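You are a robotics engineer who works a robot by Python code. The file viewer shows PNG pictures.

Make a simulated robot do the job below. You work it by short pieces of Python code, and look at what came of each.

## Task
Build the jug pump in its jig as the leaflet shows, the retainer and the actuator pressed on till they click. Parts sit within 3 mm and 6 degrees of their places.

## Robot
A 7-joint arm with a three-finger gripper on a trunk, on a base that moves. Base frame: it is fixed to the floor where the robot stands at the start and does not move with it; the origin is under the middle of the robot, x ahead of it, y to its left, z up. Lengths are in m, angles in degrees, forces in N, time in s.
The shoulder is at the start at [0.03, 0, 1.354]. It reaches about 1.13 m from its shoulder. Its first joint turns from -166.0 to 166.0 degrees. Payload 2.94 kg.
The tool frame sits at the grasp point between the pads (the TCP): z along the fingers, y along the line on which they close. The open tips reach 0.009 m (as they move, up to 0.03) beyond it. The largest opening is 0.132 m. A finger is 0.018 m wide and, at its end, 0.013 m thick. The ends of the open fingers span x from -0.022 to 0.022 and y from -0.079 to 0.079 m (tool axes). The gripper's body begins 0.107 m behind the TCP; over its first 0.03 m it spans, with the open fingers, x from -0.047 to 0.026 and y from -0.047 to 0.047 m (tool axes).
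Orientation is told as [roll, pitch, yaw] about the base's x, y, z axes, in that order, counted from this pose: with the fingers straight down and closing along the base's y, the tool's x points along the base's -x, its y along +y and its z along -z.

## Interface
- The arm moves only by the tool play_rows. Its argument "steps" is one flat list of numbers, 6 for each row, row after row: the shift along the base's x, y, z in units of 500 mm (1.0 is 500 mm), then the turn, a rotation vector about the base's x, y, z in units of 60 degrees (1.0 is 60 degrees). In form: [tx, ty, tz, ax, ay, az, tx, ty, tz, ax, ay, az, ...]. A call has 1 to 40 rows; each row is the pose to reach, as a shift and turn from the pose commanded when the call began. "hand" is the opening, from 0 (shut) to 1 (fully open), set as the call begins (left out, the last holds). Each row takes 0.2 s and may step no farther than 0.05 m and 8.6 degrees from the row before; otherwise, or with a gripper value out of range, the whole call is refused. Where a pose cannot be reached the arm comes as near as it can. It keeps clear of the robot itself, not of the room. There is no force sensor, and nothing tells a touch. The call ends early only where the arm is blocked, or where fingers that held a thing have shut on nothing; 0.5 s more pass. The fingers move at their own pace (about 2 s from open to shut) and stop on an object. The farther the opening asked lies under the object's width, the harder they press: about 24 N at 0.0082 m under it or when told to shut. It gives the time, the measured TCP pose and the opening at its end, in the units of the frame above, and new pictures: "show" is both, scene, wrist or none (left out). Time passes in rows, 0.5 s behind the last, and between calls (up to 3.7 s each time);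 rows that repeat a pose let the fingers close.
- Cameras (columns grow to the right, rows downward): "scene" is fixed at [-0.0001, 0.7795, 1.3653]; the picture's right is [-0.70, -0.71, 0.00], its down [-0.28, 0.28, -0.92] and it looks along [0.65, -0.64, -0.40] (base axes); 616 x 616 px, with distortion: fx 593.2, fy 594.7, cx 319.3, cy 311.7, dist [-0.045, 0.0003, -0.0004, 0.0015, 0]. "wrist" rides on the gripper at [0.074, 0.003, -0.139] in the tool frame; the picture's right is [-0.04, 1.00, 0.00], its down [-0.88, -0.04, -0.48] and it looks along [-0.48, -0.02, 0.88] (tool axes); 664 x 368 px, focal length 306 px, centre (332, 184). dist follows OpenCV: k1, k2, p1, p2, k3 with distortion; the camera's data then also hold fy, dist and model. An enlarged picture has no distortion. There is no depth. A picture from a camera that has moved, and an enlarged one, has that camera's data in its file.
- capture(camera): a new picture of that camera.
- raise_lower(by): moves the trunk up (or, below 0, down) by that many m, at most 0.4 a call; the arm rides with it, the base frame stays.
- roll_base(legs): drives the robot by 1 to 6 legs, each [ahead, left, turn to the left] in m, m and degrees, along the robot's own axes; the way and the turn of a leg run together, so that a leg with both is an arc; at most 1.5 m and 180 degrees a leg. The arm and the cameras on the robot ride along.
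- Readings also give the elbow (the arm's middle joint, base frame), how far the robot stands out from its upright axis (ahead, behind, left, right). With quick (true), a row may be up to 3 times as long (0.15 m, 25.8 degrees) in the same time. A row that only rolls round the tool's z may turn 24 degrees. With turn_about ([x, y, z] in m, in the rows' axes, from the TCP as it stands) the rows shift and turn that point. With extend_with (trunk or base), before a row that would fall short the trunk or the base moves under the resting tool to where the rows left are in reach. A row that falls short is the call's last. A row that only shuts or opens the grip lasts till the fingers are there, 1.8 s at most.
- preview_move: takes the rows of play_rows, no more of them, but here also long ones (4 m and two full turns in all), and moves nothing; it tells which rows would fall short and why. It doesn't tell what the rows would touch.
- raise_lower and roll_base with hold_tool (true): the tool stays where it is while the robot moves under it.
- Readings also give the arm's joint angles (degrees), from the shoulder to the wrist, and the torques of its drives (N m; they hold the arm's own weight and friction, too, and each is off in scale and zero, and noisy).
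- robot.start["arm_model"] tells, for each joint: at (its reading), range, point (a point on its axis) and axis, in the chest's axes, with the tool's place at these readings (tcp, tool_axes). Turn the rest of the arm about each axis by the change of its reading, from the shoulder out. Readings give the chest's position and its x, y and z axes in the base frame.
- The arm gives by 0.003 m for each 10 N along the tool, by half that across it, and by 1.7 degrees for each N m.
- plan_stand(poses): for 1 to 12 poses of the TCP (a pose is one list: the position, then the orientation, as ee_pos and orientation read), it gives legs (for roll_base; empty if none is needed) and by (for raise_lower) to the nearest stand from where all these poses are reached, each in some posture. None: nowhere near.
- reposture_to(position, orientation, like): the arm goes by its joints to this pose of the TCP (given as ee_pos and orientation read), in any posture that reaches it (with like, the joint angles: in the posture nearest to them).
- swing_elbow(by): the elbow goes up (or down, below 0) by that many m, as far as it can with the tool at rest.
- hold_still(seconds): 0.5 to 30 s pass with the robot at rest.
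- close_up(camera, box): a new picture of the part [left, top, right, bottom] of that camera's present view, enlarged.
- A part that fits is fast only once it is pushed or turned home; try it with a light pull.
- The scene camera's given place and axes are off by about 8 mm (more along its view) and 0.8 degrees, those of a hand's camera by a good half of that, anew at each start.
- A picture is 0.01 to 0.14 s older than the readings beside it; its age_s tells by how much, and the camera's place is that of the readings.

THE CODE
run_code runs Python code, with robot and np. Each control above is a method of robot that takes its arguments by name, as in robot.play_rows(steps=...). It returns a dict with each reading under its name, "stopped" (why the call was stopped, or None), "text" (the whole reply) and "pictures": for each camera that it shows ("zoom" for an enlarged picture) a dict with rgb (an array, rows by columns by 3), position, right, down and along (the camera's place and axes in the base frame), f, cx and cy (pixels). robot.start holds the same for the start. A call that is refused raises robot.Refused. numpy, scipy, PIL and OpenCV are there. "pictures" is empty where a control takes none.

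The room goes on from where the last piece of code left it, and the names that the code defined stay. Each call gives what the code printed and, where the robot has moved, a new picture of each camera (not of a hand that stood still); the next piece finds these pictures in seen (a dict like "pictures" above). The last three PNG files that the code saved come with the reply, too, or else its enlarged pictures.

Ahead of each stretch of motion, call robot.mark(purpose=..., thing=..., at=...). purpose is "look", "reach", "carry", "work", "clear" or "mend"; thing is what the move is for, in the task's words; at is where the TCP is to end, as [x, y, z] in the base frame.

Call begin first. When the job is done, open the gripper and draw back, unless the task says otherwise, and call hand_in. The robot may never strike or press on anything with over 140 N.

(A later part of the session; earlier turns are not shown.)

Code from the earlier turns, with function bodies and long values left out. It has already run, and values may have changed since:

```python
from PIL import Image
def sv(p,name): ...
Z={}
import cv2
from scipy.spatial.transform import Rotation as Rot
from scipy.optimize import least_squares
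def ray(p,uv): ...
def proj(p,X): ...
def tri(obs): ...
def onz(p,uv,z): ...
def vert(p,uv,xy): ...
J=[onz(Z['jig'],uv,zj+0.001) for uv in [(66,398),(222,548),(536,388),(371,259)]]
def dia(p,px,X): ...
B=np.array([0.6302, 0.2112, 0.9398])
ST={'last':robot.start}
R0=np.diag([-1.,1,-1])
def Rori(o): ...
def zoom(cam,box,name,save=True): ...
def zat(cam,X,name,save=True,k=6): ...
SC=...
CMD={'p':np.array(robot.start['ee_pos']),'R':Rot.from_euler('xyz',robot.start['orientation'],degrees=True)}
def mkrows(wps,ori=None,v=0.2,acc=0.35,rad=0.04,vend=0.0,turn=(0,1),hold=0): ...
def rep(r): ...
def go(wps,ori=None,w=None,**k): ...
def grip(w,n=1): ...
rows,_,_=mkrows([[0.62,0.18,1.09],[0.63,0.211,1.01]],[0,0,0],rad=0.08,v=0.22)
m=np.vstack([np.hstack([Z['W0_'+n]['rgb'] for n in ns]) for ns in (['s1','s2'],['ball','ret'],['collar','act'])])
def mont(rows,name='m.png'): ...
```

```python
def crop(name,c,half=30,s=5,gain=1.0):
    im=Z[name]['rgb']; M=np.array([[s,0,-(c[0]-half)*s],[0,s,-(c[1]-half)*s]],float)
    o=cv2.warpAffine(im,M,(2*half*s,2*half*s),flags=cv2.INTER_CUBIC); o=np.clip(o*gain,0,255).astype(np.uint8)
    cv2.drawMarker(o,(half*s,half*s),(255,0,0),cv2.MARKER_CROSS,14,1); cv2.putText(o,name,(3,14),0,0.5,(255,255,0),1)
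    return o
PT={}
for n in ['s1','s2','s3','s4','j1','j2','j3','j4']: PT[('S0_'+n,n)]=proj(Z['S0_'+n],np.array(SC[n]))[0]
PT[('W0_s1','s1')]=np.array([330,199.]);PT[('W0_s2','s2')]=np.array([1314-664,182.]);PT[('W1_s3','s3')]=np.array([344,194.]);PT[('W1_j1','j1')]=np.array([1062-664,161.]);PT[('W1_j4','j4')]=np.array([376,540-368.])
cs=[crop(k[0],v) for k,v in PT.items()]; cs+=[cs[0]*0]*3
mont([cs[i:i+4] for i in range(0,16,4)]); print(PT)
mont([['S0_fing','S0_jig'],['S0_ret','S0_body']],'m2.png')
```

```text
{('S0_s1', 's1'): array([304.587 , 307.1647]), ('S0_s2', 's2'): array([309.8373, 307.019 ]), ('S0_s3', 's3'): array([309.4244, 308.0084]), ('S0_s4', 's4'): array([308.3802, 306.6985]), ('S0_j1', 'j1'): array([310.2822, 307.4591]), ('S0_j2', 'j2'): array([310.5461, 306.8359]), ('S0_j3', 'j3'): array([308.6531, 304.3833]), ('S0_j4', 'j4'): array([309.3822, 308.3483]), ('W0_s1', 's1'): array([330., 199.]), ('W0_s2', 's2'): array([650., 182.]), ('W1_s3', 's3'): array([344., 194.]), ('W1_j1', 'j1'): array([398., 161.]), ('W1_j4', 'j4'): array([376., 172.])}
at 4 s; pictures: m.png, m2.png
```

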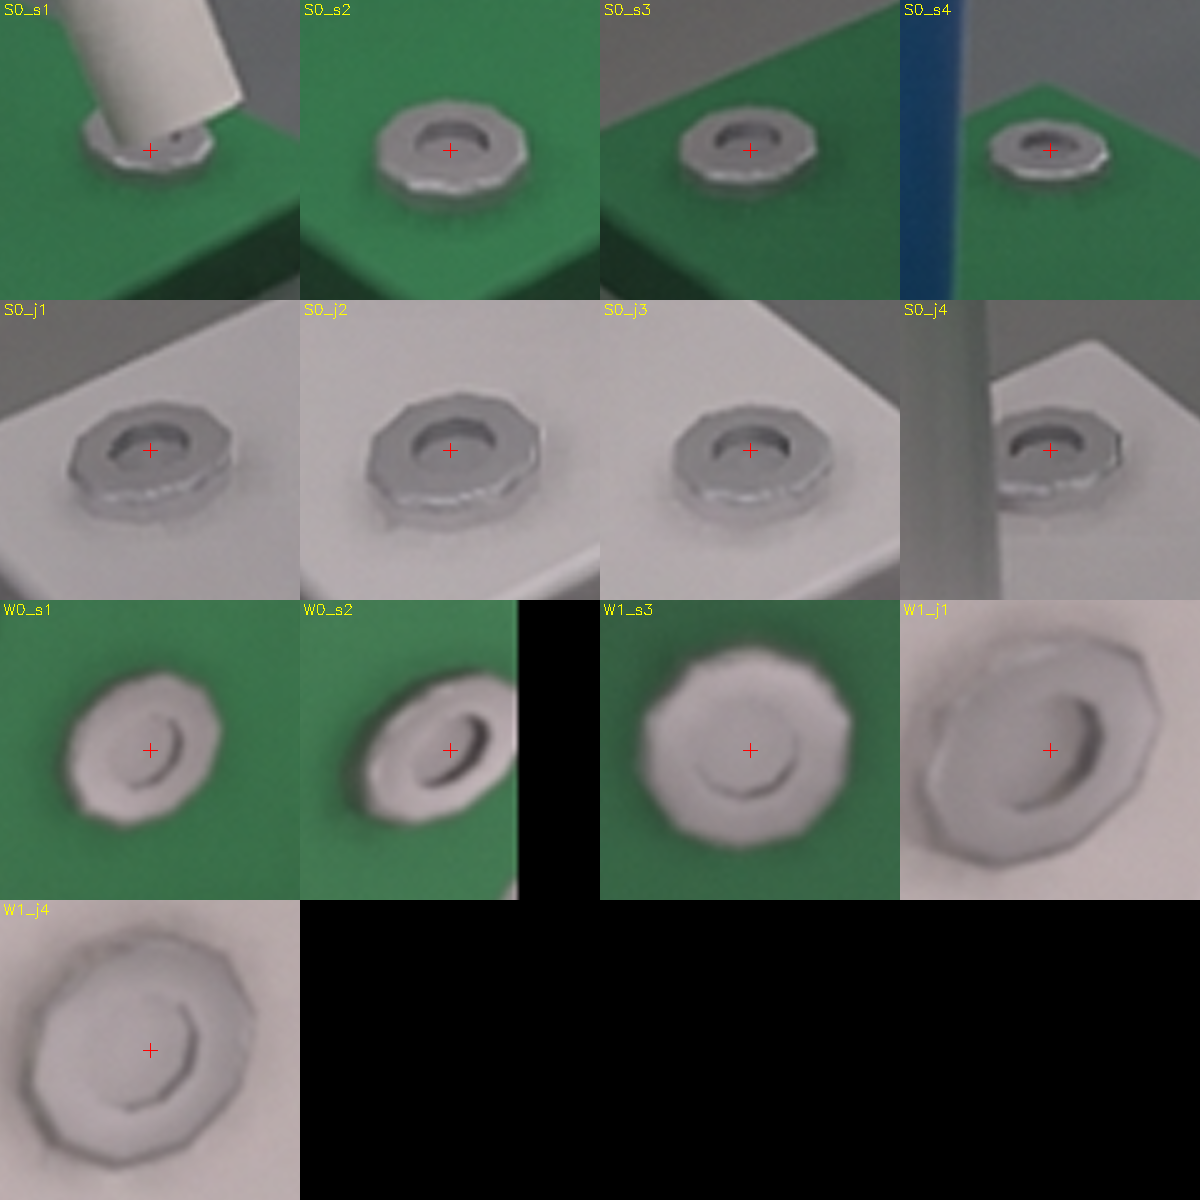

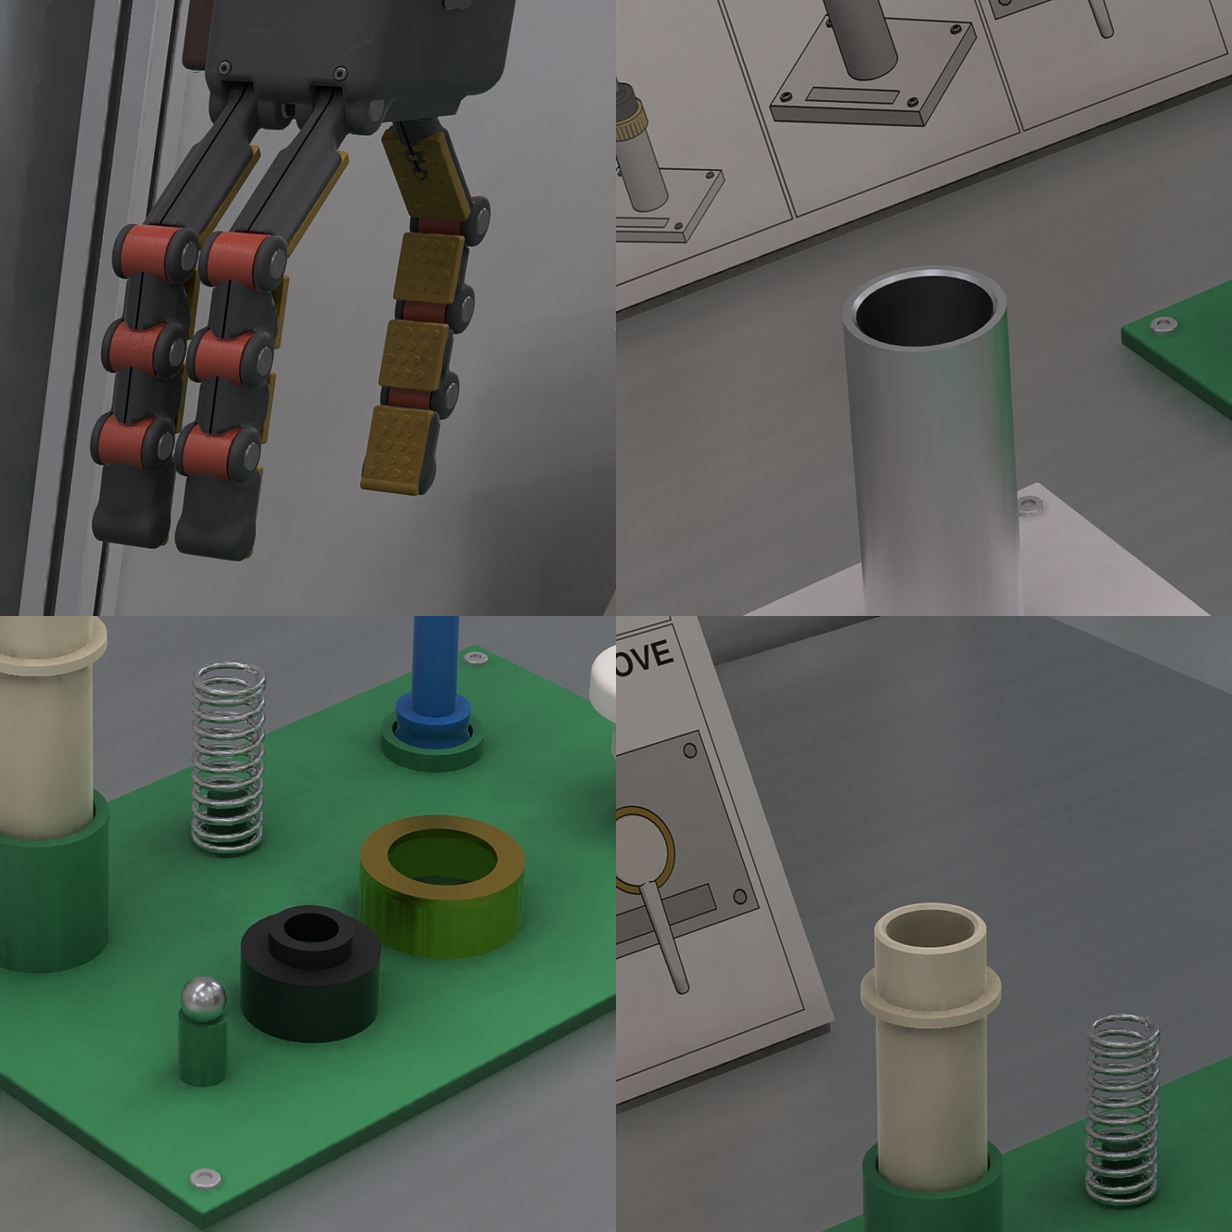

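```python
from scipy.ndimage import map_coordinates, gaussian_filter
for k,d in zip(list(PT),[(-0.5,-2),(0.4,-1.3),(-0.4,-1.6),(0,-0.7),(0,-0.4),(0.8,-1),(0.4,0),(-0.6,-0.4),(-0.8,0),(0,0),(-0.6,0),(-1,0.8),(-1.6,0.6)]): PT[k]=PT[k]+d
def circ(c,r,n=72,ax=None,a=(0,360)):
    t=np.radians(np.linspace(a[0],a[1],n,endpoint=False)); e1=np.array([1.,0,0]);e2=np.array([0,1.,0])
    if ax is not None:
        ax=np.array(ax)/np.linalg.norm(ax); e1=e1-ax*(ax@e1); e1/=np.linalg.norm(e1); e2=np.cross(ax,e1)
    return np.array(c)+r*(np.cos(t)[:,None]*e1+np.sin(t)[:,None]*e2)
def snap(im,uv,rng=5,thr=1.5):
    T=np.gradient(uv,axis=0);T/=np.linalg.norm(T,axis=1)[:,None];N=np.c_[T[:,1],-T[:,0]]
    s=np.arange(-rng,rng+.01,0.25);P=uv[:,None]+s[None,:,None]*N[:,None]
    g=gaussian_filter(im.astype(float),(0.8,0.8,0))
    V=np.stack([map_coordinates(g[...,k],[P[...,1],P[...,0]],order=3,mode='nearest') for k in range(3)],-1)
    G=np.linalg.norm(np.gradient(V,0.25,axis=1),axis=2);i=G.argmax(1);Q=P[np.arange(len(uv)),i]
    H,W=im.shape[:2]
    ok=(G.max(1)>thr)&(i>0)&(i<len(s)-1)&(Q[:,0]>2)&(Q[:,0]<W-3)&(Q[:,1]>2)&(Q[:,1]<H-3)
    return Q[ok]
def cres(p,Q,c,r,ax=None):
    e1=np.array([1.,0,0]);e2=np.array([0,1.,0])
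    if ax is not None:
        ax=np.array(ax)/np.linalg.norm(ax); e1=e1-ax*(ax@e1); e1/=np.linalg.norm(e1); e2=np.cross(ax,e1)
    K=np.array([[p['f'],0,p['cx']],[0,p['f'],p['cy']],[0,0,1]]);Rm=np.array([p['right'],p['down'],p['along']])
    H=K@Rm@np.c_[e1*r,e2*r,np.array(c)-p['position']];Hi=np.linalg.inv(H);C=Hi.T@np.diag([1,1,-1.])@Hi
    q=np.c_[Q,np.ones(len(Q))];Cq=q@C
    return (Cq*q).sum(1)/(2*np.linalg.norm(Cq[:,:2],axis=1))
def fitc(p,c,r,a=(0,360),rngs=(6,3,2),fixr=False):
    c=np.array(c,float)
    for rg in rngs:
        Q=snap(p['rgb'],proj(p,circ(c,r,a=a)),rg)
        s=least_squares(lambda x:cres(p,Q,c+[x[0]/1e3,x[1]/1e3,0],r+(0 if fixr else x[2]/1e3)),[0,0,0],loss='cauchy',f_scale=0.7)
        c=c+[s.x[0]/1e3,s.x[1]/1e3,0]; r=r+(0 if fixr else s.x[2]/1e3)
    e=cres(p,Q,c,r);return c,r,Q[np.abs(e)<1.2]
def ov(p,curves=(),pts=(),box=None,s=1,gain=1):
    im=np.clip(p['rgb']*float(gain),0,255).astype(np.uint8)
    if box is None: box=[0,0,im.shape[1],im.shape[0]]
    M=np.array([[s,0,-box[0]*s],[0,s,-box[1]*s]],float)
    im=cv2.warpAffine(im,M,(int(round((box[2]-box[0])*s)),int(round((box[3]-box[1])*s))),flags=cv2.INTER_CUBIC)
    cols=[(255,0,0),(0,255,255),(255,255,0),(255,0,255),(0,255,0)]
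    for i,c in enumerate(curves):
        for q in (proj(p,c)-box[:2])*s: cv2.circle(im,(int(q[0]*16),int(q[1]*16)),12,cols[i%5],-1,cv2.LINE_AA,4)
    for q in pts:
        q=(np.array(q)-box[:2])*s; cv2.circle(im,(int(q[0]*16),int(q[1]*16)),16,(255,0,0),-1,cv2.LINE_AA,4)
    return im
CE={};ims=[]
for im,n,uv,z,r,a in [('S0_body','body',(314.5,928-616),0.9398,0.012,(0,360)),('W1_body','body',(331,931-736),0.9398,0.012,(0,360)),
  ('S0_jig','jig',(309,312),0.9285,0.0158,(-125,55)),('W1_jig','jig',(1080-664-3,890-736),0.9285,0.0158,(0,360)),
  ('S0_ret','colO',(442.5,856-616),0.8462,0.023,(-125,35)),('S0_ret','colI',(442.5,856-616),0.8462,0.0153,(0,360)),
  ('W0_collar','colO',(333,925-736),0.8462,0.023,(0,360)),('W0_collar','colI',(333,925-736),0.8462,0.0153,(0,360)),
  ('W1_collar','colO',None,0.8462,0.023,(0,360)),('W1_collar','colI',None,0.8462,0.0153,(0,360)),
  ('S0_ret','ret',(311,927-616),0.8517,0.0072,(0,360)),('W0_ret','ret',(1025-664,560-368),0.8517,0.0072,(0,360)),('W1_ret','ret',None,0.8517,0.0072,(0,360))]:
    p=Z[im]
    if uv is None: c=onz(seen['wrist'],{'W1_collar':(227.3,28.5),'W1_ret':(291.7,17.7)}[im],z)
    else: c=onz(p,uv,z)
    c,r,Q=fitc(p,c,r,a,rngs=(10,6,3,2) if im[:2]=='W1' else (4,3,2)); CE[(im,n)]=Q; print(im,n,c,round(r,5),len(Q))
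    m=Q.mean(0);h=max(np.ptp(Q,axis=0))*0.7; ims.append(ov(p,pts=Q,box=[m[0]-h,m[1]-h,m[0]+h,m[1]+h],s=150/h,gain=1.3))
ims+=[ims[0]*0]*3; mont([ims[i:i+4] for i in range(0,16,4)])
```

```text
S0_body body [0.6268 0.213  0.9398] 0.01167 70
W1_body body [0.6323 0.2109 0.9398] 0.01226 72
S0_jig jig [0.5853 0.3854 0.9285] 0.01564 72
W1_jig jig [0.5812 0.3972 0.9285] 0.01631 56
S0_ret colO [0.5563 0.1252 0.8462] 0.0231 72
S0_ret colI [0.5565 0.125  0.8462] 0.01527 72
W0_collar colO [0.5605 0.1249 0.8462] 0.02353 72
W0_collar colI [0.5605 0.125  0.8462] 0.01545 72
W1_collar colO [0.5595 0.1197 0.8462] 0.02377 63
W1_collar colI [0.5595 0.1197 0.8462] 0.0157 72
S0_ret ret [0.551  0.1843 0.8517] 0.00733 72
W0_ret ret [0.5546 0.1848 0.8517] 0.00737 72
W1_ret ret [0.5537 0.1808 0.8517] 0.00757 65
at 4 s; pictures: m.png
```

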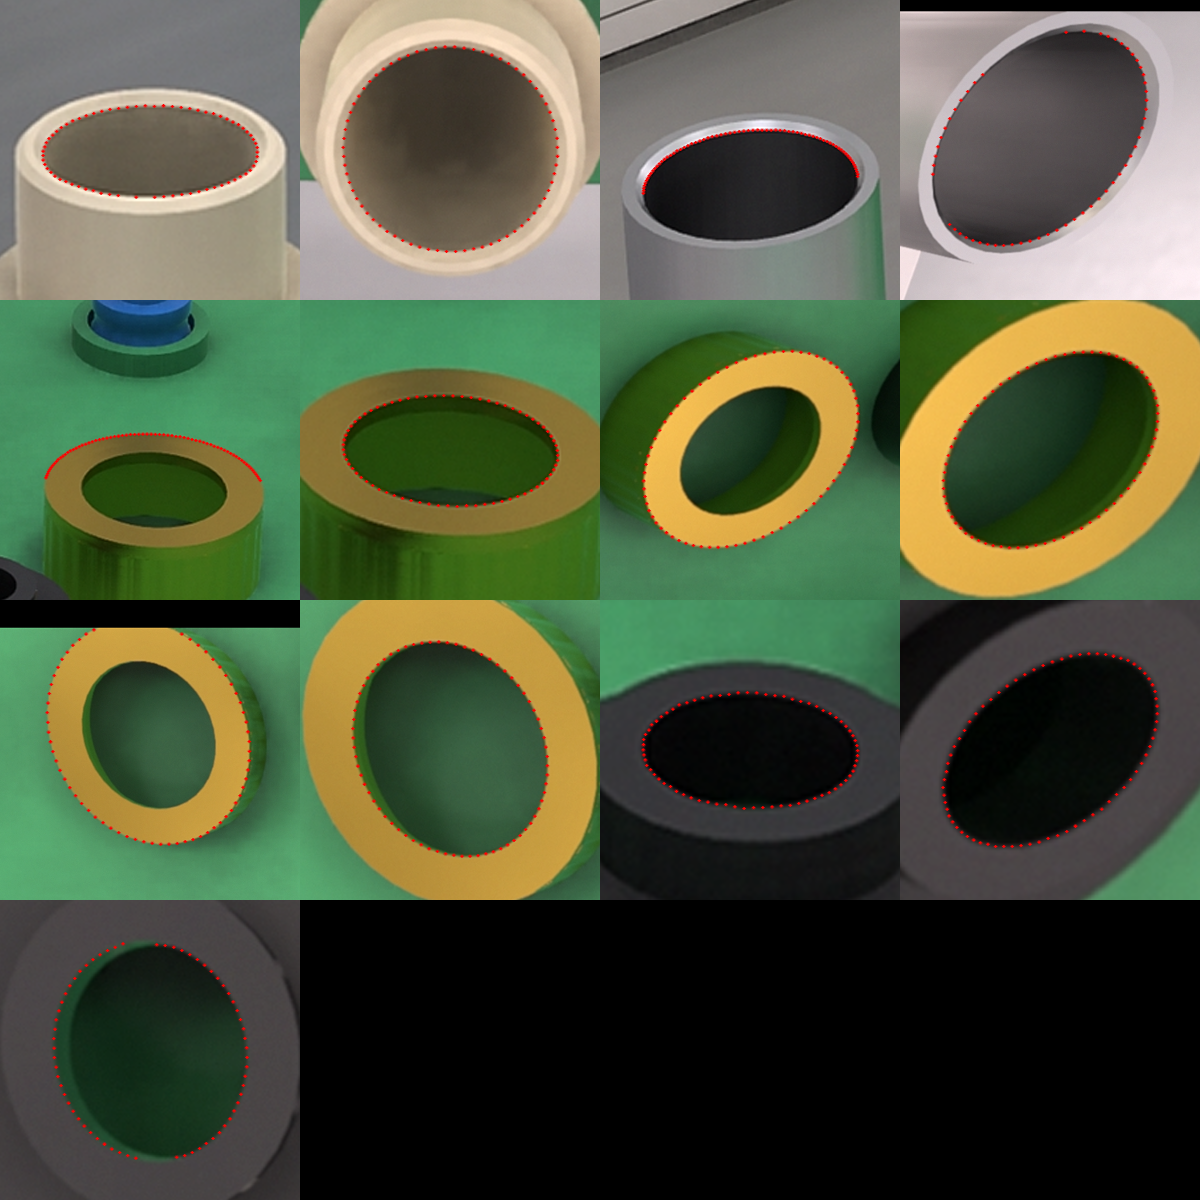

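```python
FO=[('S1_fing',+1,(259,261)),('S1_fing',-1,(447,168)),('W1_fing',+1,(634,122)),('W1_fing',-1,(24,241)),('S0_fing',+1,(252,457)),('S0_fing',-1,(451,397)),('w0',+1,(371,250)),('W0full',-1,(151,203))]
Z['W0full']=dict(robot.start['pictures']['wrist'])
for n in ('w0','W0full'):
    Z[n]=dict(Z[n]); Z[n].update({k:Z['W0_s1'][k] for k in('cam','ee','ori','w','t')})
for n in ('t1','t2','t3','jig'):
    Z[n]=dict(Z[n]); Z[n].update({k:Z['S0_s1'][k] for k in('cam','ee','ori','w','t')})
PAR={'sp':np.zeros(3),'sr':np.zeros(3),'wp':np.zeros(3),'wr':np.zeros(3),'hx':np.array([0.011]),'dy':np.array([0.010]),'zs':np.array([0.826]),'zj':np.array([0.831]),'rcolI':np.array([0.0153])}
for n in ['s1','s2','s3','s4','j1','j2','j3','j4']: PAR[n]=np.array(SC[n][:2],float)
PAR['body']=np.r_[B,0.012];PAR['jig']=np.r_[SC['jig'],0.0158];PAR['colO']=np.r_[SC['collar'],0.023];PAR['ret']=np.r_[SC['ret'],0.0073]
def tool(p,P=None):
    P=P or PAR; d=P.get('e%.1f'%p['t'],np.zeros(6))
    return p['ee']+d[:3],Rot.from_rotvec(d[3:]).as_matrix()@Rori(p['ori'])
def cam(p,P=None):
    P=P or PAR
    if isinstance(p,str): p=Z[p]
    q=dict(p);A=np.array([p['right'],p['down'],p['along']]).T
    if p['cam']=='scene':
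        A=Rot.from_rotvec(P['sr']).as_matrix()@A;q['position']=p['position']+P['sp']
    else:
        R=Rori(p['ori']);d=P.get('e%.1f'%p['t'],np.zeros(6));D=Rot.from_rotvec(d[3:]).as_matrix()
        A=D@Rot.from_rotvec(R@P['wr']).as_matrix()@A;q['position']=p['ee']+d[:3]+D@(p['position']-p['ee']+R@P['wp'])
    q['right'],q['down'],q['along']=A.T;return q
def pt3(n,P): return np.r_[P[n],P['z'+n[0]]] if len(P[n])==2 else P[n][:3]
def resid(P,verb=False):
    r=[P['sp']/0.008,P['sr']/np.radians(0.7),P['wp']/0.004,P['wr']/np.radians(0.45),(P['hx']-0.011)/0.002];C={}
    def cm(n):
        if n not in C: C[n]=cam(n,P)
        return C[n]
    for k in P:
        if k[0]=='e': r+=[P[k][:3]/0.0006,P[k][3:]/np.radians(0.1)]
    for (im,n),uv in PT.items():
        e=proj(cm(im),pt3(n,P))[0]-uv;r.append(e/1.0)
        if verb: print(im,n,e.round(1))
    for (im,n),Q in CE.items():
        c=np.r_[P['colO'][:3],P['rcolI']] if n=='colI' else P[n]
        e=cres(cm(im),Q,c[:3],c[3]);r.append(e/0.7/np.sqrt(len(Q)/5))
        if verb: print(im,n,e.mean().round(2),e.std().round(2))
    for im,s,uv in FO:
        p=cm(im);o,R=tool(p,P);k=P['k%.1f'%p['t']]
        X=o+R@np.array([P['hx'][0]+(0.013 if s>0 else 0),s*(p['w']/2+P['dy'][0]+k[0]),k[1]])
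        e=proj(p,X)[0]-uv;r.append(e/1.5);r.append(k[:1]/0.001)
        if verb: print(im,s,e.round(1))
    jc=np.mean([P['j%d'%i] for i in(1,2,3,4)],0);r.append((jc-P['jig'][:2])/0.0002)
    for a in 'sj':
        q=[P[a+str(i)] for i in(1,2,3,4)];r.append((q[0]+q[2]-q[1]-q[3])/0.0001);r.append(np.array([np.linalg.norm(q[0]-q[2])-np.linalg.norm(q[1]-q[3])])/0.0001)
    return np.concatenate(r)
def BA(verb=True):
    for im in [k[0] for k in PT]+[k[0] for k in CE]+[f[0] for f in FO]: PAR.setdefault('e%.1f'%Z[im]['t'],np.zeros(6))
    for f in FO: PAR.setdefault('k%.1f'%Z[f[0]]['t'],np.zeros(2))
    ks=list(PAR);ix=np.cumsum([0]+[len(PAR[k]) for k in ks])
    un=lambda x:{k:x[ix[i]:ix[i+1]]/1e3 for i,k in enumerate(ks)}
    s=least_squares(lambda x:resid(un(x)),np.concatenate([PAR[k] for k in ks])*1e3,method='lm')
    PAR.update(un(s.x));sd=un(np.sqrt(np.diag(np.linalg.pinv(s.jac.T@s.jac))))
    print('cost',s.cost)
    if verb: resid(PAR,True)
    for k in ks: print(k,PAR[k],'+-',sd[k])
BA()
```

```text
cost 36.609676472650534
S0_s1 s1 [ 0.1 -0.8]
S0_s2 s2 [-0.3  0.2]
S0_s3 s3 [0. 0.]
S0_s4 s4 [-0.1  0.5]
S0_j1 j1 [-0.4 -0.2]
S0_j2 j2 [-0.1  0.3]
S0_j3 j3 [-0.2 -0.2]
S0_j4 j4 [-0.2 -0.4]
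W0_s1 s1 [ 0.1 -0. ]
W0_s2 s2 [-0.  -0.3]
W1_s3 s3 [-0.2  0.1]
W1_j1 j1 [-0.3 -0.3]
W1_j4 j4 [-0.  -0.1]
S0_body body -0.36 0.44
W1_body body 0.1 0.1
S0_jig jig -0.03 0.19
W1_jig jig 0.08 0.55
S0_ret colO -0.11 0.12
S0_ret colI 0.16 0.15
W0_collar colO 0.12 0.17
W0_collar colI -0.24 0.14
W1_collar colO -0.02 0.2
W1_collar colI 0.09 0.2
S0_ret ret 0.02 0.12
W0_ret ret -0.35 0.13
W1_ret ret 0.18 0.2
S1_fing 1 [0.3 0.1]
S1_fing -1 [0.4 1.5]
W1_fing 1 [-3.1  2.4]
W1_fing -1 [-2.5  0.2]
S0_fing 1 [ 0.5 -0.7]
S0_fing -1 [-0.8  0.6]
w0 1 [ 4.5 -1.9]
W0full -1 [ 7.4 -2.4]
sp [-0.0056 -0.0012  0.0028] +- [0.0028 0.0018 0.0038]
sr [-0.0085 -0.0008  0.0055] +- [0.0012 0.0017 0.002 ]
wp [ 0.0014 -0.0041  0.0007] +- [0.0018 0.0003 0.0036]
wr [-0.0022 -0.0019 -0.0016] +- [0.0015 0.0022 0.0016]
hx [0.0103] +- [0.0018]
dy [0.012] +- [0.0004]
zs [0.8342] +- [0.0037]
zj [0.8403] +- [0.0037]
rcolI [0.0154] +- [0.0001]
s1 [0.5013 0.0031] +- [0.0019 0.0006]
s2 [0.5153 0.2551] +- [0.0019 0.0007]
s3 [0.6674 0.2466] +- [0.002  0.0007]
s4 [ 0.6534 -0.0054] +- [0.002  0.0006]
j1 [0.6225 0.4347] +- [0.002 0.001]
j2 [0.5404 0.4392] +- [0.0019 0.001 ]
j3 [0.5348 0.3372] +- [0.0019 0.0008]
j4 [0.6169 0.3327] +- [0.002  0.0008]
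body [0.6291 0.2076 0.9451 0.0119] +- [0.0019 0.0006 0.0037 0.0001]
jig [0.5787 0.386  0.9378 0.0156] +- [0.0019 0.0009 0.0037 0.0001]
colO [0.5585 0.1182 0.8518 0.0233] +- [0.0019 0.0006 0.0037 0.0001]
ret [0.5527 0.1779 0.8568 0.0074] +- [0.0019 0.0006 0.0037 0.    ]
e0.0 [ 0.0001 -0.0001  0.0001  0.0001 -0.0011 -0.0006] +- [0.0006 0.0006 0.0005 0.0013 0.0015 0.0013]
e4.3 [-0.0001  0.0001 -0.0002 -0.0015  0.0012 -0.0003] +- [0.0006 0.0006 0.0005 0.0014 0.0015 0.0013]
k4.3 [ 0.0008 -0.0078] +- [0.0004 0.0036]
k0.0 [-0.0008 -0.0285] +- [0.0004 0.0036]
at 4 s; pictures: none, as the robot has not moved
```

```python
def seg(a,b,n=12): return np.linspace(a,b,n)
def tips(p,ext,w=None):
    o,R=tool(p);w=p['w'] if w is None else w;L=[]
    for x0,x1,s in[(-.009,.009,-1),(.004,.022,1),(-.022,-.004,1)]:
        y=s*w/2;L+=[seg([x0,y,ext],[x1,y,ext]),seg([x0,y,ext],[x0,y,ext-.025]),seg([x1,y,ext],[x1,y,ext-.025])]
    return o+np.vstack(L)@R.T
a=ov(cam('S0_fing'),[tips(Z['S0_fing'],0.009)],box=[80,380,480,580],s=3,gain=1.6)
b=ov(cam('S1_fing'),[tips(Z['S1_fing'],0.0297)],box=[100,165,500,375],s=3,gain=1.6)
c=ov(cam('W1_fing'),[tips(Z['W1_fing'],0.0297)],box=[20,40,620,368],s=2,gain=1.4)
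mont([[a],[b],[c]])
```

```text
at 4 s; pictures: m.png
```

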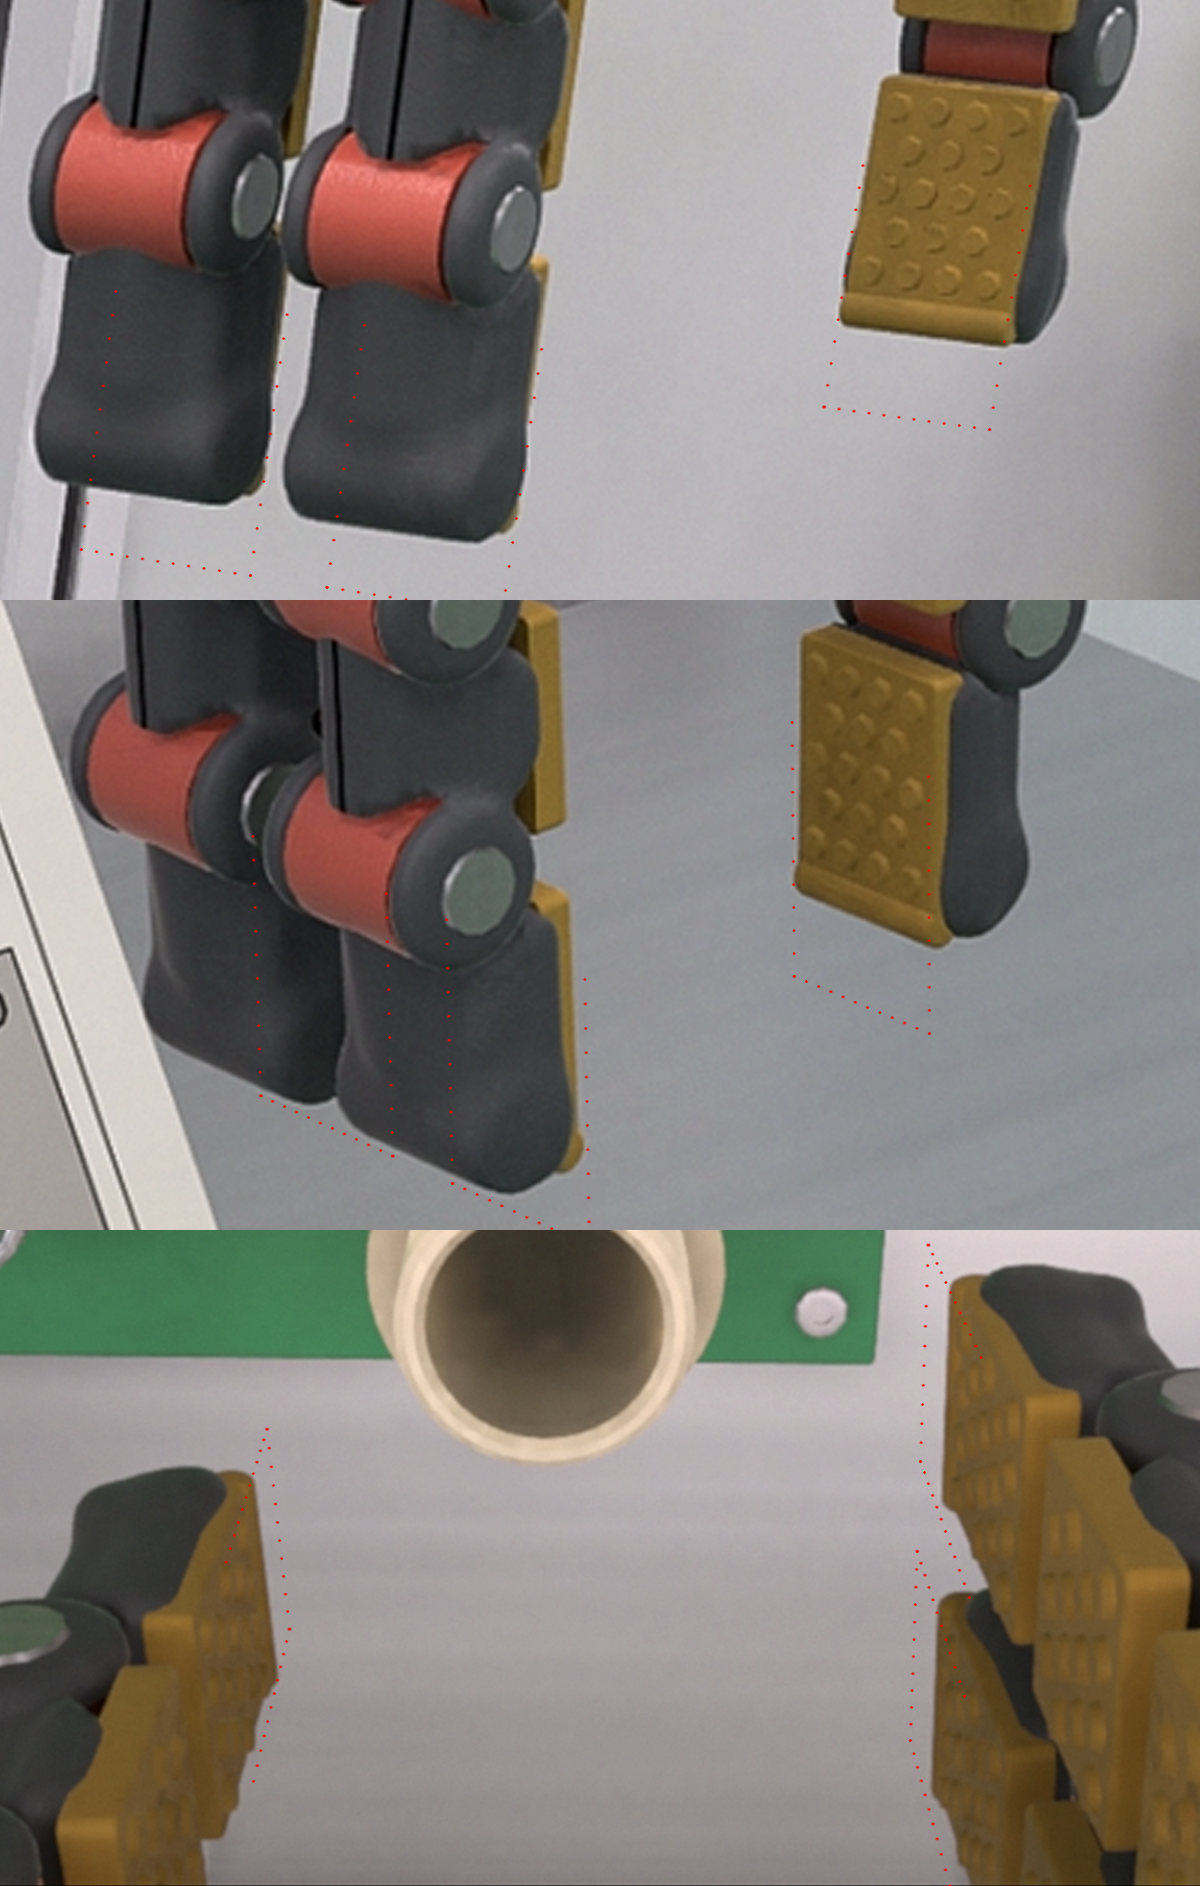

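```python
_res0=resid
def resid(P,verb=False):
    return np.r_[_res0(P,verb),(P['zs']-0.8342)/0.0001,(P['hx']-0.0103)/0.0003]
FO=[f for f in FO if f[0]!='W0full']
BA(False)
def cyl(xy,rz,n=48): return np.vstack([circ([xy[0],xy[1],z],r,n) for r,z in rz])
p=cam('t1');b=PAR['body'][:2]
print('body top',vert(p,(233,117),b),'flange top',vert(p,(233,175),b),'flange bot',vert(p,(233,184),b),'cup top',vert(p,(235,343),b),'cup bot',vert(p,(236,455),b))
X,e=tri([(cam('t1'),(389.5,514)),(cam('W1_ball'),(979-664,436-368)),(cam('t3'),(213,198))]);print('ball',X,e,dia(cam('t3'),47,X)); BALL=X
X,e=tri([(cam('t1'),(413,216)),(cam('W1_spring'),(308,1306-1104))]);print('spring',X,e,dia(cam('t1'),69,X),onz(cam('t1'),(411,364),0.8335)); SPR=X
print(onz(cam('t2'),(156,307),0.833))
ims=[ov(cam('t1'),[cyl(b,[(0.015,0.9452),(0.019,0.928),(0.019,0.925)]),cyl(PAR['ret'],[(0.011,0.8568),(0.018,0.851),(0.018,0.833)]),cyl(SPR,[(0.0105,SPR[2]),(0.0105,0.834)])]),
ov(cam('t2'),[cyl(PAR['colO'],[(0.0233,0.8518),(0.0233,0.833)])])]
mont([ims]); mont([['W1_piston','W1_act']],'m2.png')
```

```text
cost 18.891203019007676
sp [-0.0062 -0.0021  0.0029] +- [0.0023 0.0018 0.0018]
sr [-0.0083 -0.0012  0.0064] +- [0.0012 0.0017 0.002 ]
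wp [ 0.0014 -0.0042  0.0005] +- [0.0005 0.0003 0.0009]
wr [-0.0014 -0.0027 -0.0021] +- [0.0016 0.0022 0.0017]
hx [0.0103] +- [0.0003]
dy [0.0119] +- [0.0004]
zs [0.8342] +- [0.0001]
zj [0.8403] +- [0.0003]
rcolI [0.0154] +- [0.0001]
s1 [0.5016 0.0027] +- [0.0008 0.0006]
s2 [0.5155 0.2547] +- [0.0008 0.0007]
s3 [0.6676 0.2463] +- [0.0009 0.0007]
s4 [ 0.6537 -0.0057] +- [0.0009 0.0006]
j1 [0.6226 0.4344] +- [0.001 0.001]
j2 [0.5404 0.4389] +- [0.0009 0.0009]
j3 [0.5348 0.3368] +- [0.0008 0.0008]
j4 [0.6171 0.3323] +- [0.0009 0.0008]
body [0.6292 0.2073 0.9452 0.0119] +- [0.0007 0.0006 0.0004 0.0001]
jig [0.5787 0.3856 0.9379 0.0156] +- [0.0008 0.0008 0.0004 0.0001]
colO [0.5587 0.1179 0.8518 0.0233] +- [0.0007 0.0006 0.0002 0.0001]
ret [0.5529 0.1776 0.8568 0.0074] +- [0.0007 0.0006 0.0002 0.    ]
e0.0 [ 0.0002 -0.      0.0003  0.0002 -0.0008 -0.0007] +- [0.0006 0.0006 0.0005 0.0013 0.0015 0.0013]
e4.3 [-0.0002  0.0001 -0.0003 -0.0009  0.001  -0.0005] +- [0.0006 0.0006 0.0005 0.0014 0.0015 0.0014]
k4.3 [ 0.0009 -0.0082] +- [0.0004 0.0008]
k0.0 [-0.0012 -0.0284] +- [0.0004 0.0009]
body top [0.629  0.2072 0.9457] flange top [0.6292 0.2073 0.9271] flange bot [0.6292 0.2073 0.9241] cup top [0.6291 0.2073 0.8714] cup bot [0.6292 0.2073 0.8328]
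ball [0.5498 0.2215 0.8555] [np.float64(0.00020087298667826266), np.float64(0.00013907304358588404), np.float64(0.00021924501821654846)] 0.011948229989042568
spring [0.6302 0.1318 0.8855] [np.float64(0.0001441818556606152), np.float64(0.00014418185566082473)] 0.021296645754887558 [0.6297 0.1326 0.8335]
[0.6248 0.0472 0.833 ]
at 4 s; pictures: m.png, m2.png
```

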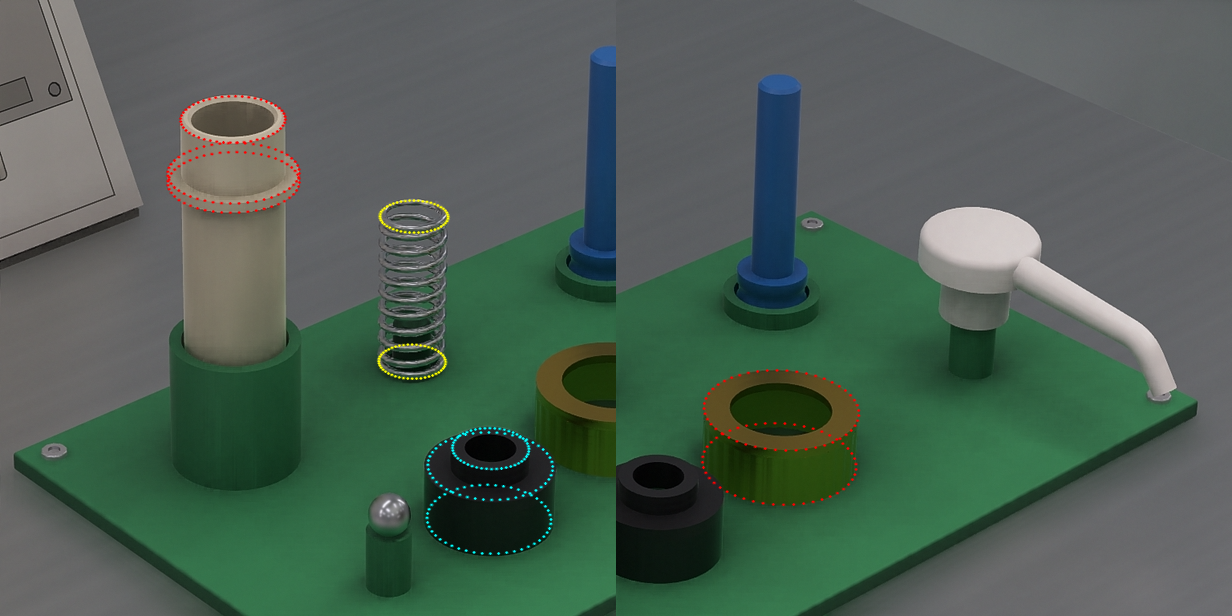

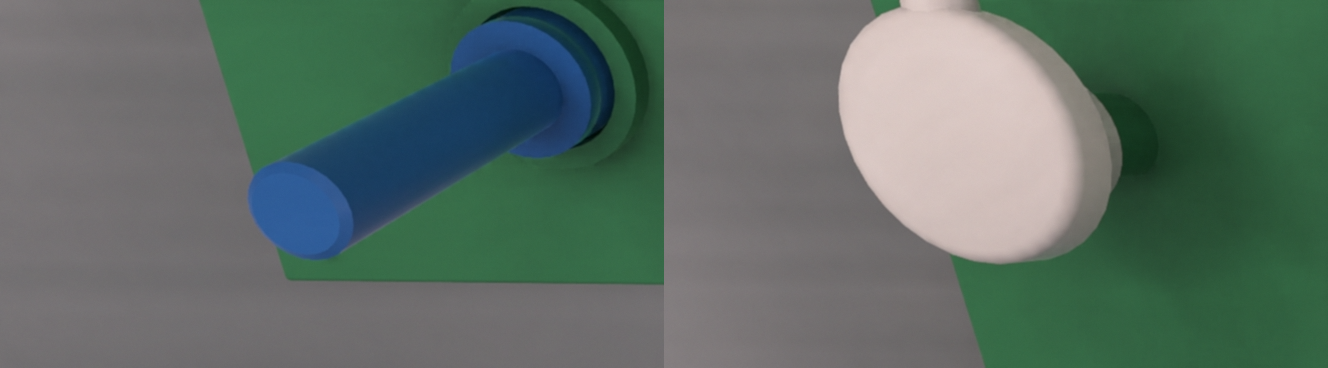

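```python
go([[0.6295,0.206,0.985],[0.6295,0.206,0.951]],rad=0.02,v=0.1)
zat('scene',np.array([0.629,0.207,0.94]),'S2',False); zoom('wrist',[250,100,440,205],'W2',False)
sv({'rgb':ov(cam('S2'),[tips(Z['S2'],0.0215)],box=[150,150,466,466],s=2.5,gain=1.3)},'a.png')
sv({'rgb':ov(cam('W2'),[tips(Z['W2'],0.0215),circ(PAR['body'][:3],PAR['body'][3])],s=1.5)},'b.png')
```

```text
t 5.8 ee [0.6278, 0.2073, 0.9518] ori [0.0, 0.1, -0.1] w 0.0525 stopped None | cmd [0.6295 0.206  0.951 ] tq [-0.06, -35.88, -20.4, -7.46, -0.02, -0.11, -0.02] q [-19.1, 41.9, 28.9, 77.4, -0.1, 31.5, 19.2]
at 6 s; pictures: scene, wrist, a.png, b.png
```

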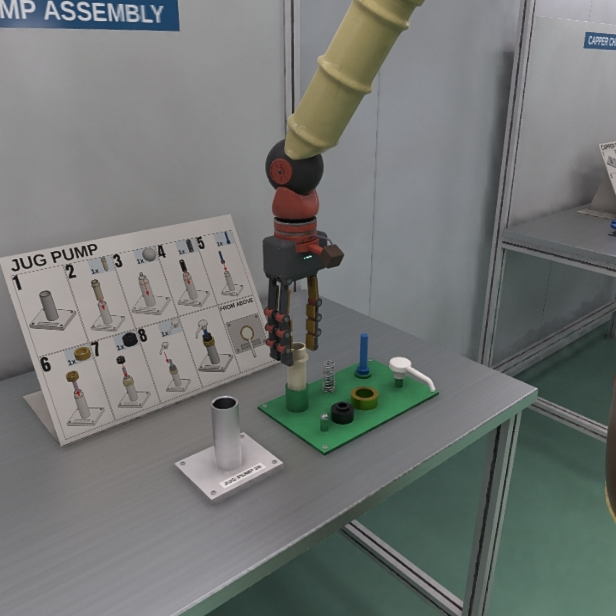

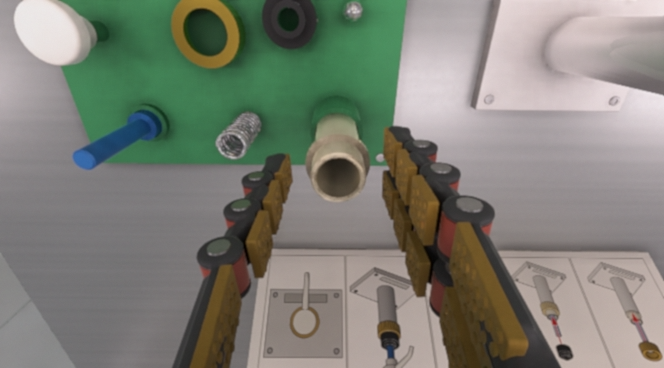

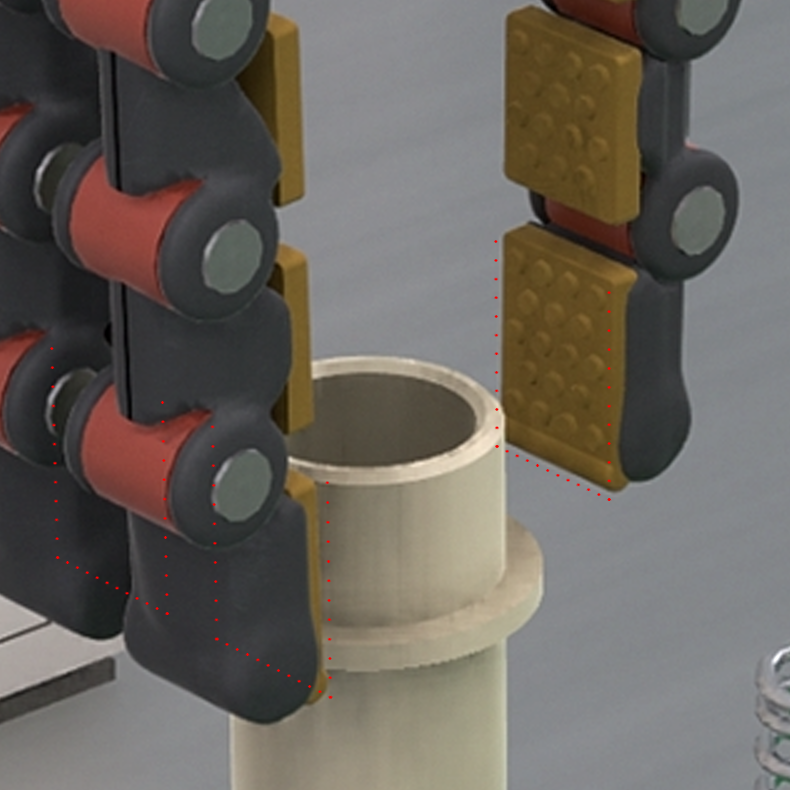

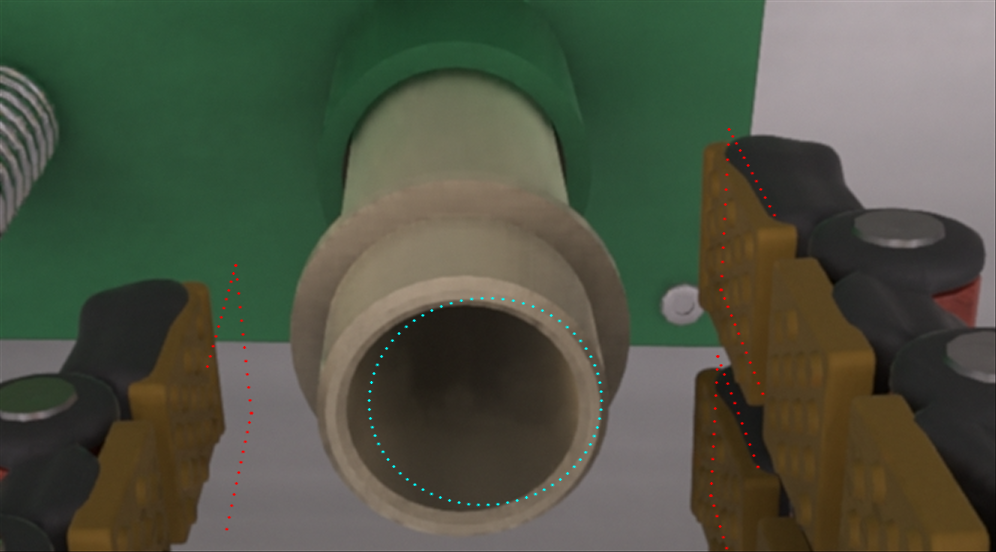

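```python
for n in ['W0_s1','w0','W1_fing','W1_body','W1_s3','W2']:
    p=Z[n];R=Rori(p['ori']);print(n,R.T@(p['position']-p['ee']),R.T@p['right'],R.T@p['along'],p['f'],p['cx'],p['cy'],p['rgb'].shape,p['position'])
r=robot.capture(camera='wrist');print(r['text'],{k:v for k,v in r.items() if k not in('pictures','text')},{a:b for a,b in r['pictures']['wrist'].items() if a!='rgb'})
print({a:b for a,b in seen['wrist'].items() if a!='rgb'})
```

```text
W0_s1 [ 0.0734  0.0025 -0.1392] [-0.0437  0.9991  0.0011] [-0.4752 -0.0217  0.8795] 1819.0 -662.2 789.4 (368, 664, 3) [ 0.4016 -0.247   1.3212]
w0 [ 0.0734  0.0025 -0.1392] [-0.0437  0.9991  0.0011] [-0.4752 -0.0217  0.8795] 704.9 -99.6 308.2 (368, 664, 3) [ 0.4016 -0.247   1.3212]
W1_fing [ 0.0744  0.0045 -0.1402] [-0.0431  0.9991  0.0016] [-0.4762 -0.022   0.8791] 1127.8 302.6 272.3 (368, 664, 3) [0.5554 0.2169 1.1611]
W1_body [ 0.0744  0.0045 -0.1402] [-0.0431  0.9991  0.0016] [-0.4762 -0.022   0.8791] 1530.0 344.5 446.1 (368, 664, 3) [0.5554 0.2169 1.1611]
W1_s3 [ 0.0744  0.0045 -0.1402] [-0.0431  0.9991  0.0016] [-0.4762 -0.022   0.8791] 1848.8 132.9 506.8 (368, 664, 3) [0.5554 0.2169 1.1611]
W2 [ 0.0729  0.0018 -0.1405] [-0.0428  0.9991  0.002 ] [-0.4755 -0.0222  0.8795] 1071.0 286.6 294.1 (368, 664, 3) [0.5551 0.2092 1.0924]
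taken {'stopped': None, 'taken': ''} {'position': array([0.5551, 0.2092, 1.0924]), 'right': array([ 0.0445,  0.999 , -0.0021]), 'down': array([ 0.8795, -0.0382,  0.4745]), 'along': array([ 0.4739, -0.023 , -0.8803]), 'f': 306.5, 'cx': 332.0, 'cy': 184.0, 'age_s': 0.111}
{'position': array([0.5551, 0.2092, 1.0924]), 'right': array([ 0.0445,  0.999 , -0.0021]), 'down': array([ 0.8795, -0.0382,  0.4745]), 'along': array([ 0.4739, -0.023 , -0.8803]), 'f': 306.5, 'cx': 332.0, 'cy': 184.0, 'age_s': 0.111}
at 6 s; pictures: none, as the robot has not moved
```

```python
MP=np.array([0.074,0.003,-0.1395])
MR=Rot.from_matrix([Rori(Z[n]['ori']).T@np.array([Z[n]['right'],Z[n]['down'],Z[n]['along']]).T for n in('w0','W1_fing','W2')]).mean().as_matrix()
CMDT={'4.3':np.array([0.63,0.211,1.02]),'5.8':CMD['p'].copy()}
def cam(p,P=None):
    P=P or PAR
    if isinstance(p,str): p=Z[p]
    q=dict(p)
    if p['cam']=='scene':
        s=robot.start['pictures']['scene']
        A=Rot.from_rotvec(P['sr']).as_matrix()@np.array([s['right'],s['down'],s['along']]).T;q['position']=s['position']+P['sp']
    else:
        o,R=tool(p,P);A=R@Rot.from_rotvec(P['wr']).as_matrix()@MR;q['position']=o+R@(MP+P['wp'])
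    q['right'],q['down'],q['along']=A.T;return q
PAR['wp']=PAR['wp']+[0.0004,0.0015,-0.0007]
for n in ['j1','j4']: zat('wrist',pt3(n,PAR),'W2_'+n,False)
zat('wrist',PAR['colO'][:3],'W2_collar',False,k=4.5);zat('wrist',PAR['ret'][:3],'W2_ret',False);zat('wrist',BALL,'W2_ball',False);zat('wrist',SPR,'W2_spring',False);zat('wrist',np.array([0.625,0.047,0.88]),'W2_piston',False,k=4)
def addc(im,n,a=(0,360),rngs=(12,6,3,2),show=None):
    c=np.r_[PAR['colO'][:3],PAR['rcolI']] if n=='colI' else PAR[n]
    c2,r,Q=fitc(cam(im),c[:3],c[3],a,rngs);CE[(im,n)]=Q;print(im,n,(c2-c[:3])*1e3,round((r-c[3])*1e3,2),len(Q))
addc('W2','body');addc('W2_collar','colI');addc('W2_collar','colO');addc('W2_ret','ret')
cs=[crop('W2_'+n,proj(cam('W2_'+n),pt3(n,PAR))[0],half=50,s=3) for n in('j1','j4')]
cs+=[crop('W2',(899/1.5,228/1.5),50,3),crop('W2',(38/1.5,398/1.5),50,3),crop('S2',(150+243/2.5,150+485/2.5)),crop('S2',(150+699/2.5,150+220/2.5)),crop('W1_fing',(634,122),50,3),crop('W1_fing',(24,241),50,3),crop('S1_fing',(259,261)),crop('S1_fing',(447,168)),crop('S0_fing',(252,457)),crop('S0_fing',(451,397))]
mont([cs[:4],cs[4:8],cs[8:]])
```

```text
W2 body [-0.8393  0.4168  0.    ] 0.02 72
W2_collar colI [-0.8198  0.5302  0.    ] 0.03 72
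W2_collar colO [-0.8106  0.538   0.    ] -0.03 60
W2_ret ret [-0.8526  0.51    0.    ] 0.03 66
at 6 s; pictures: m.png
```

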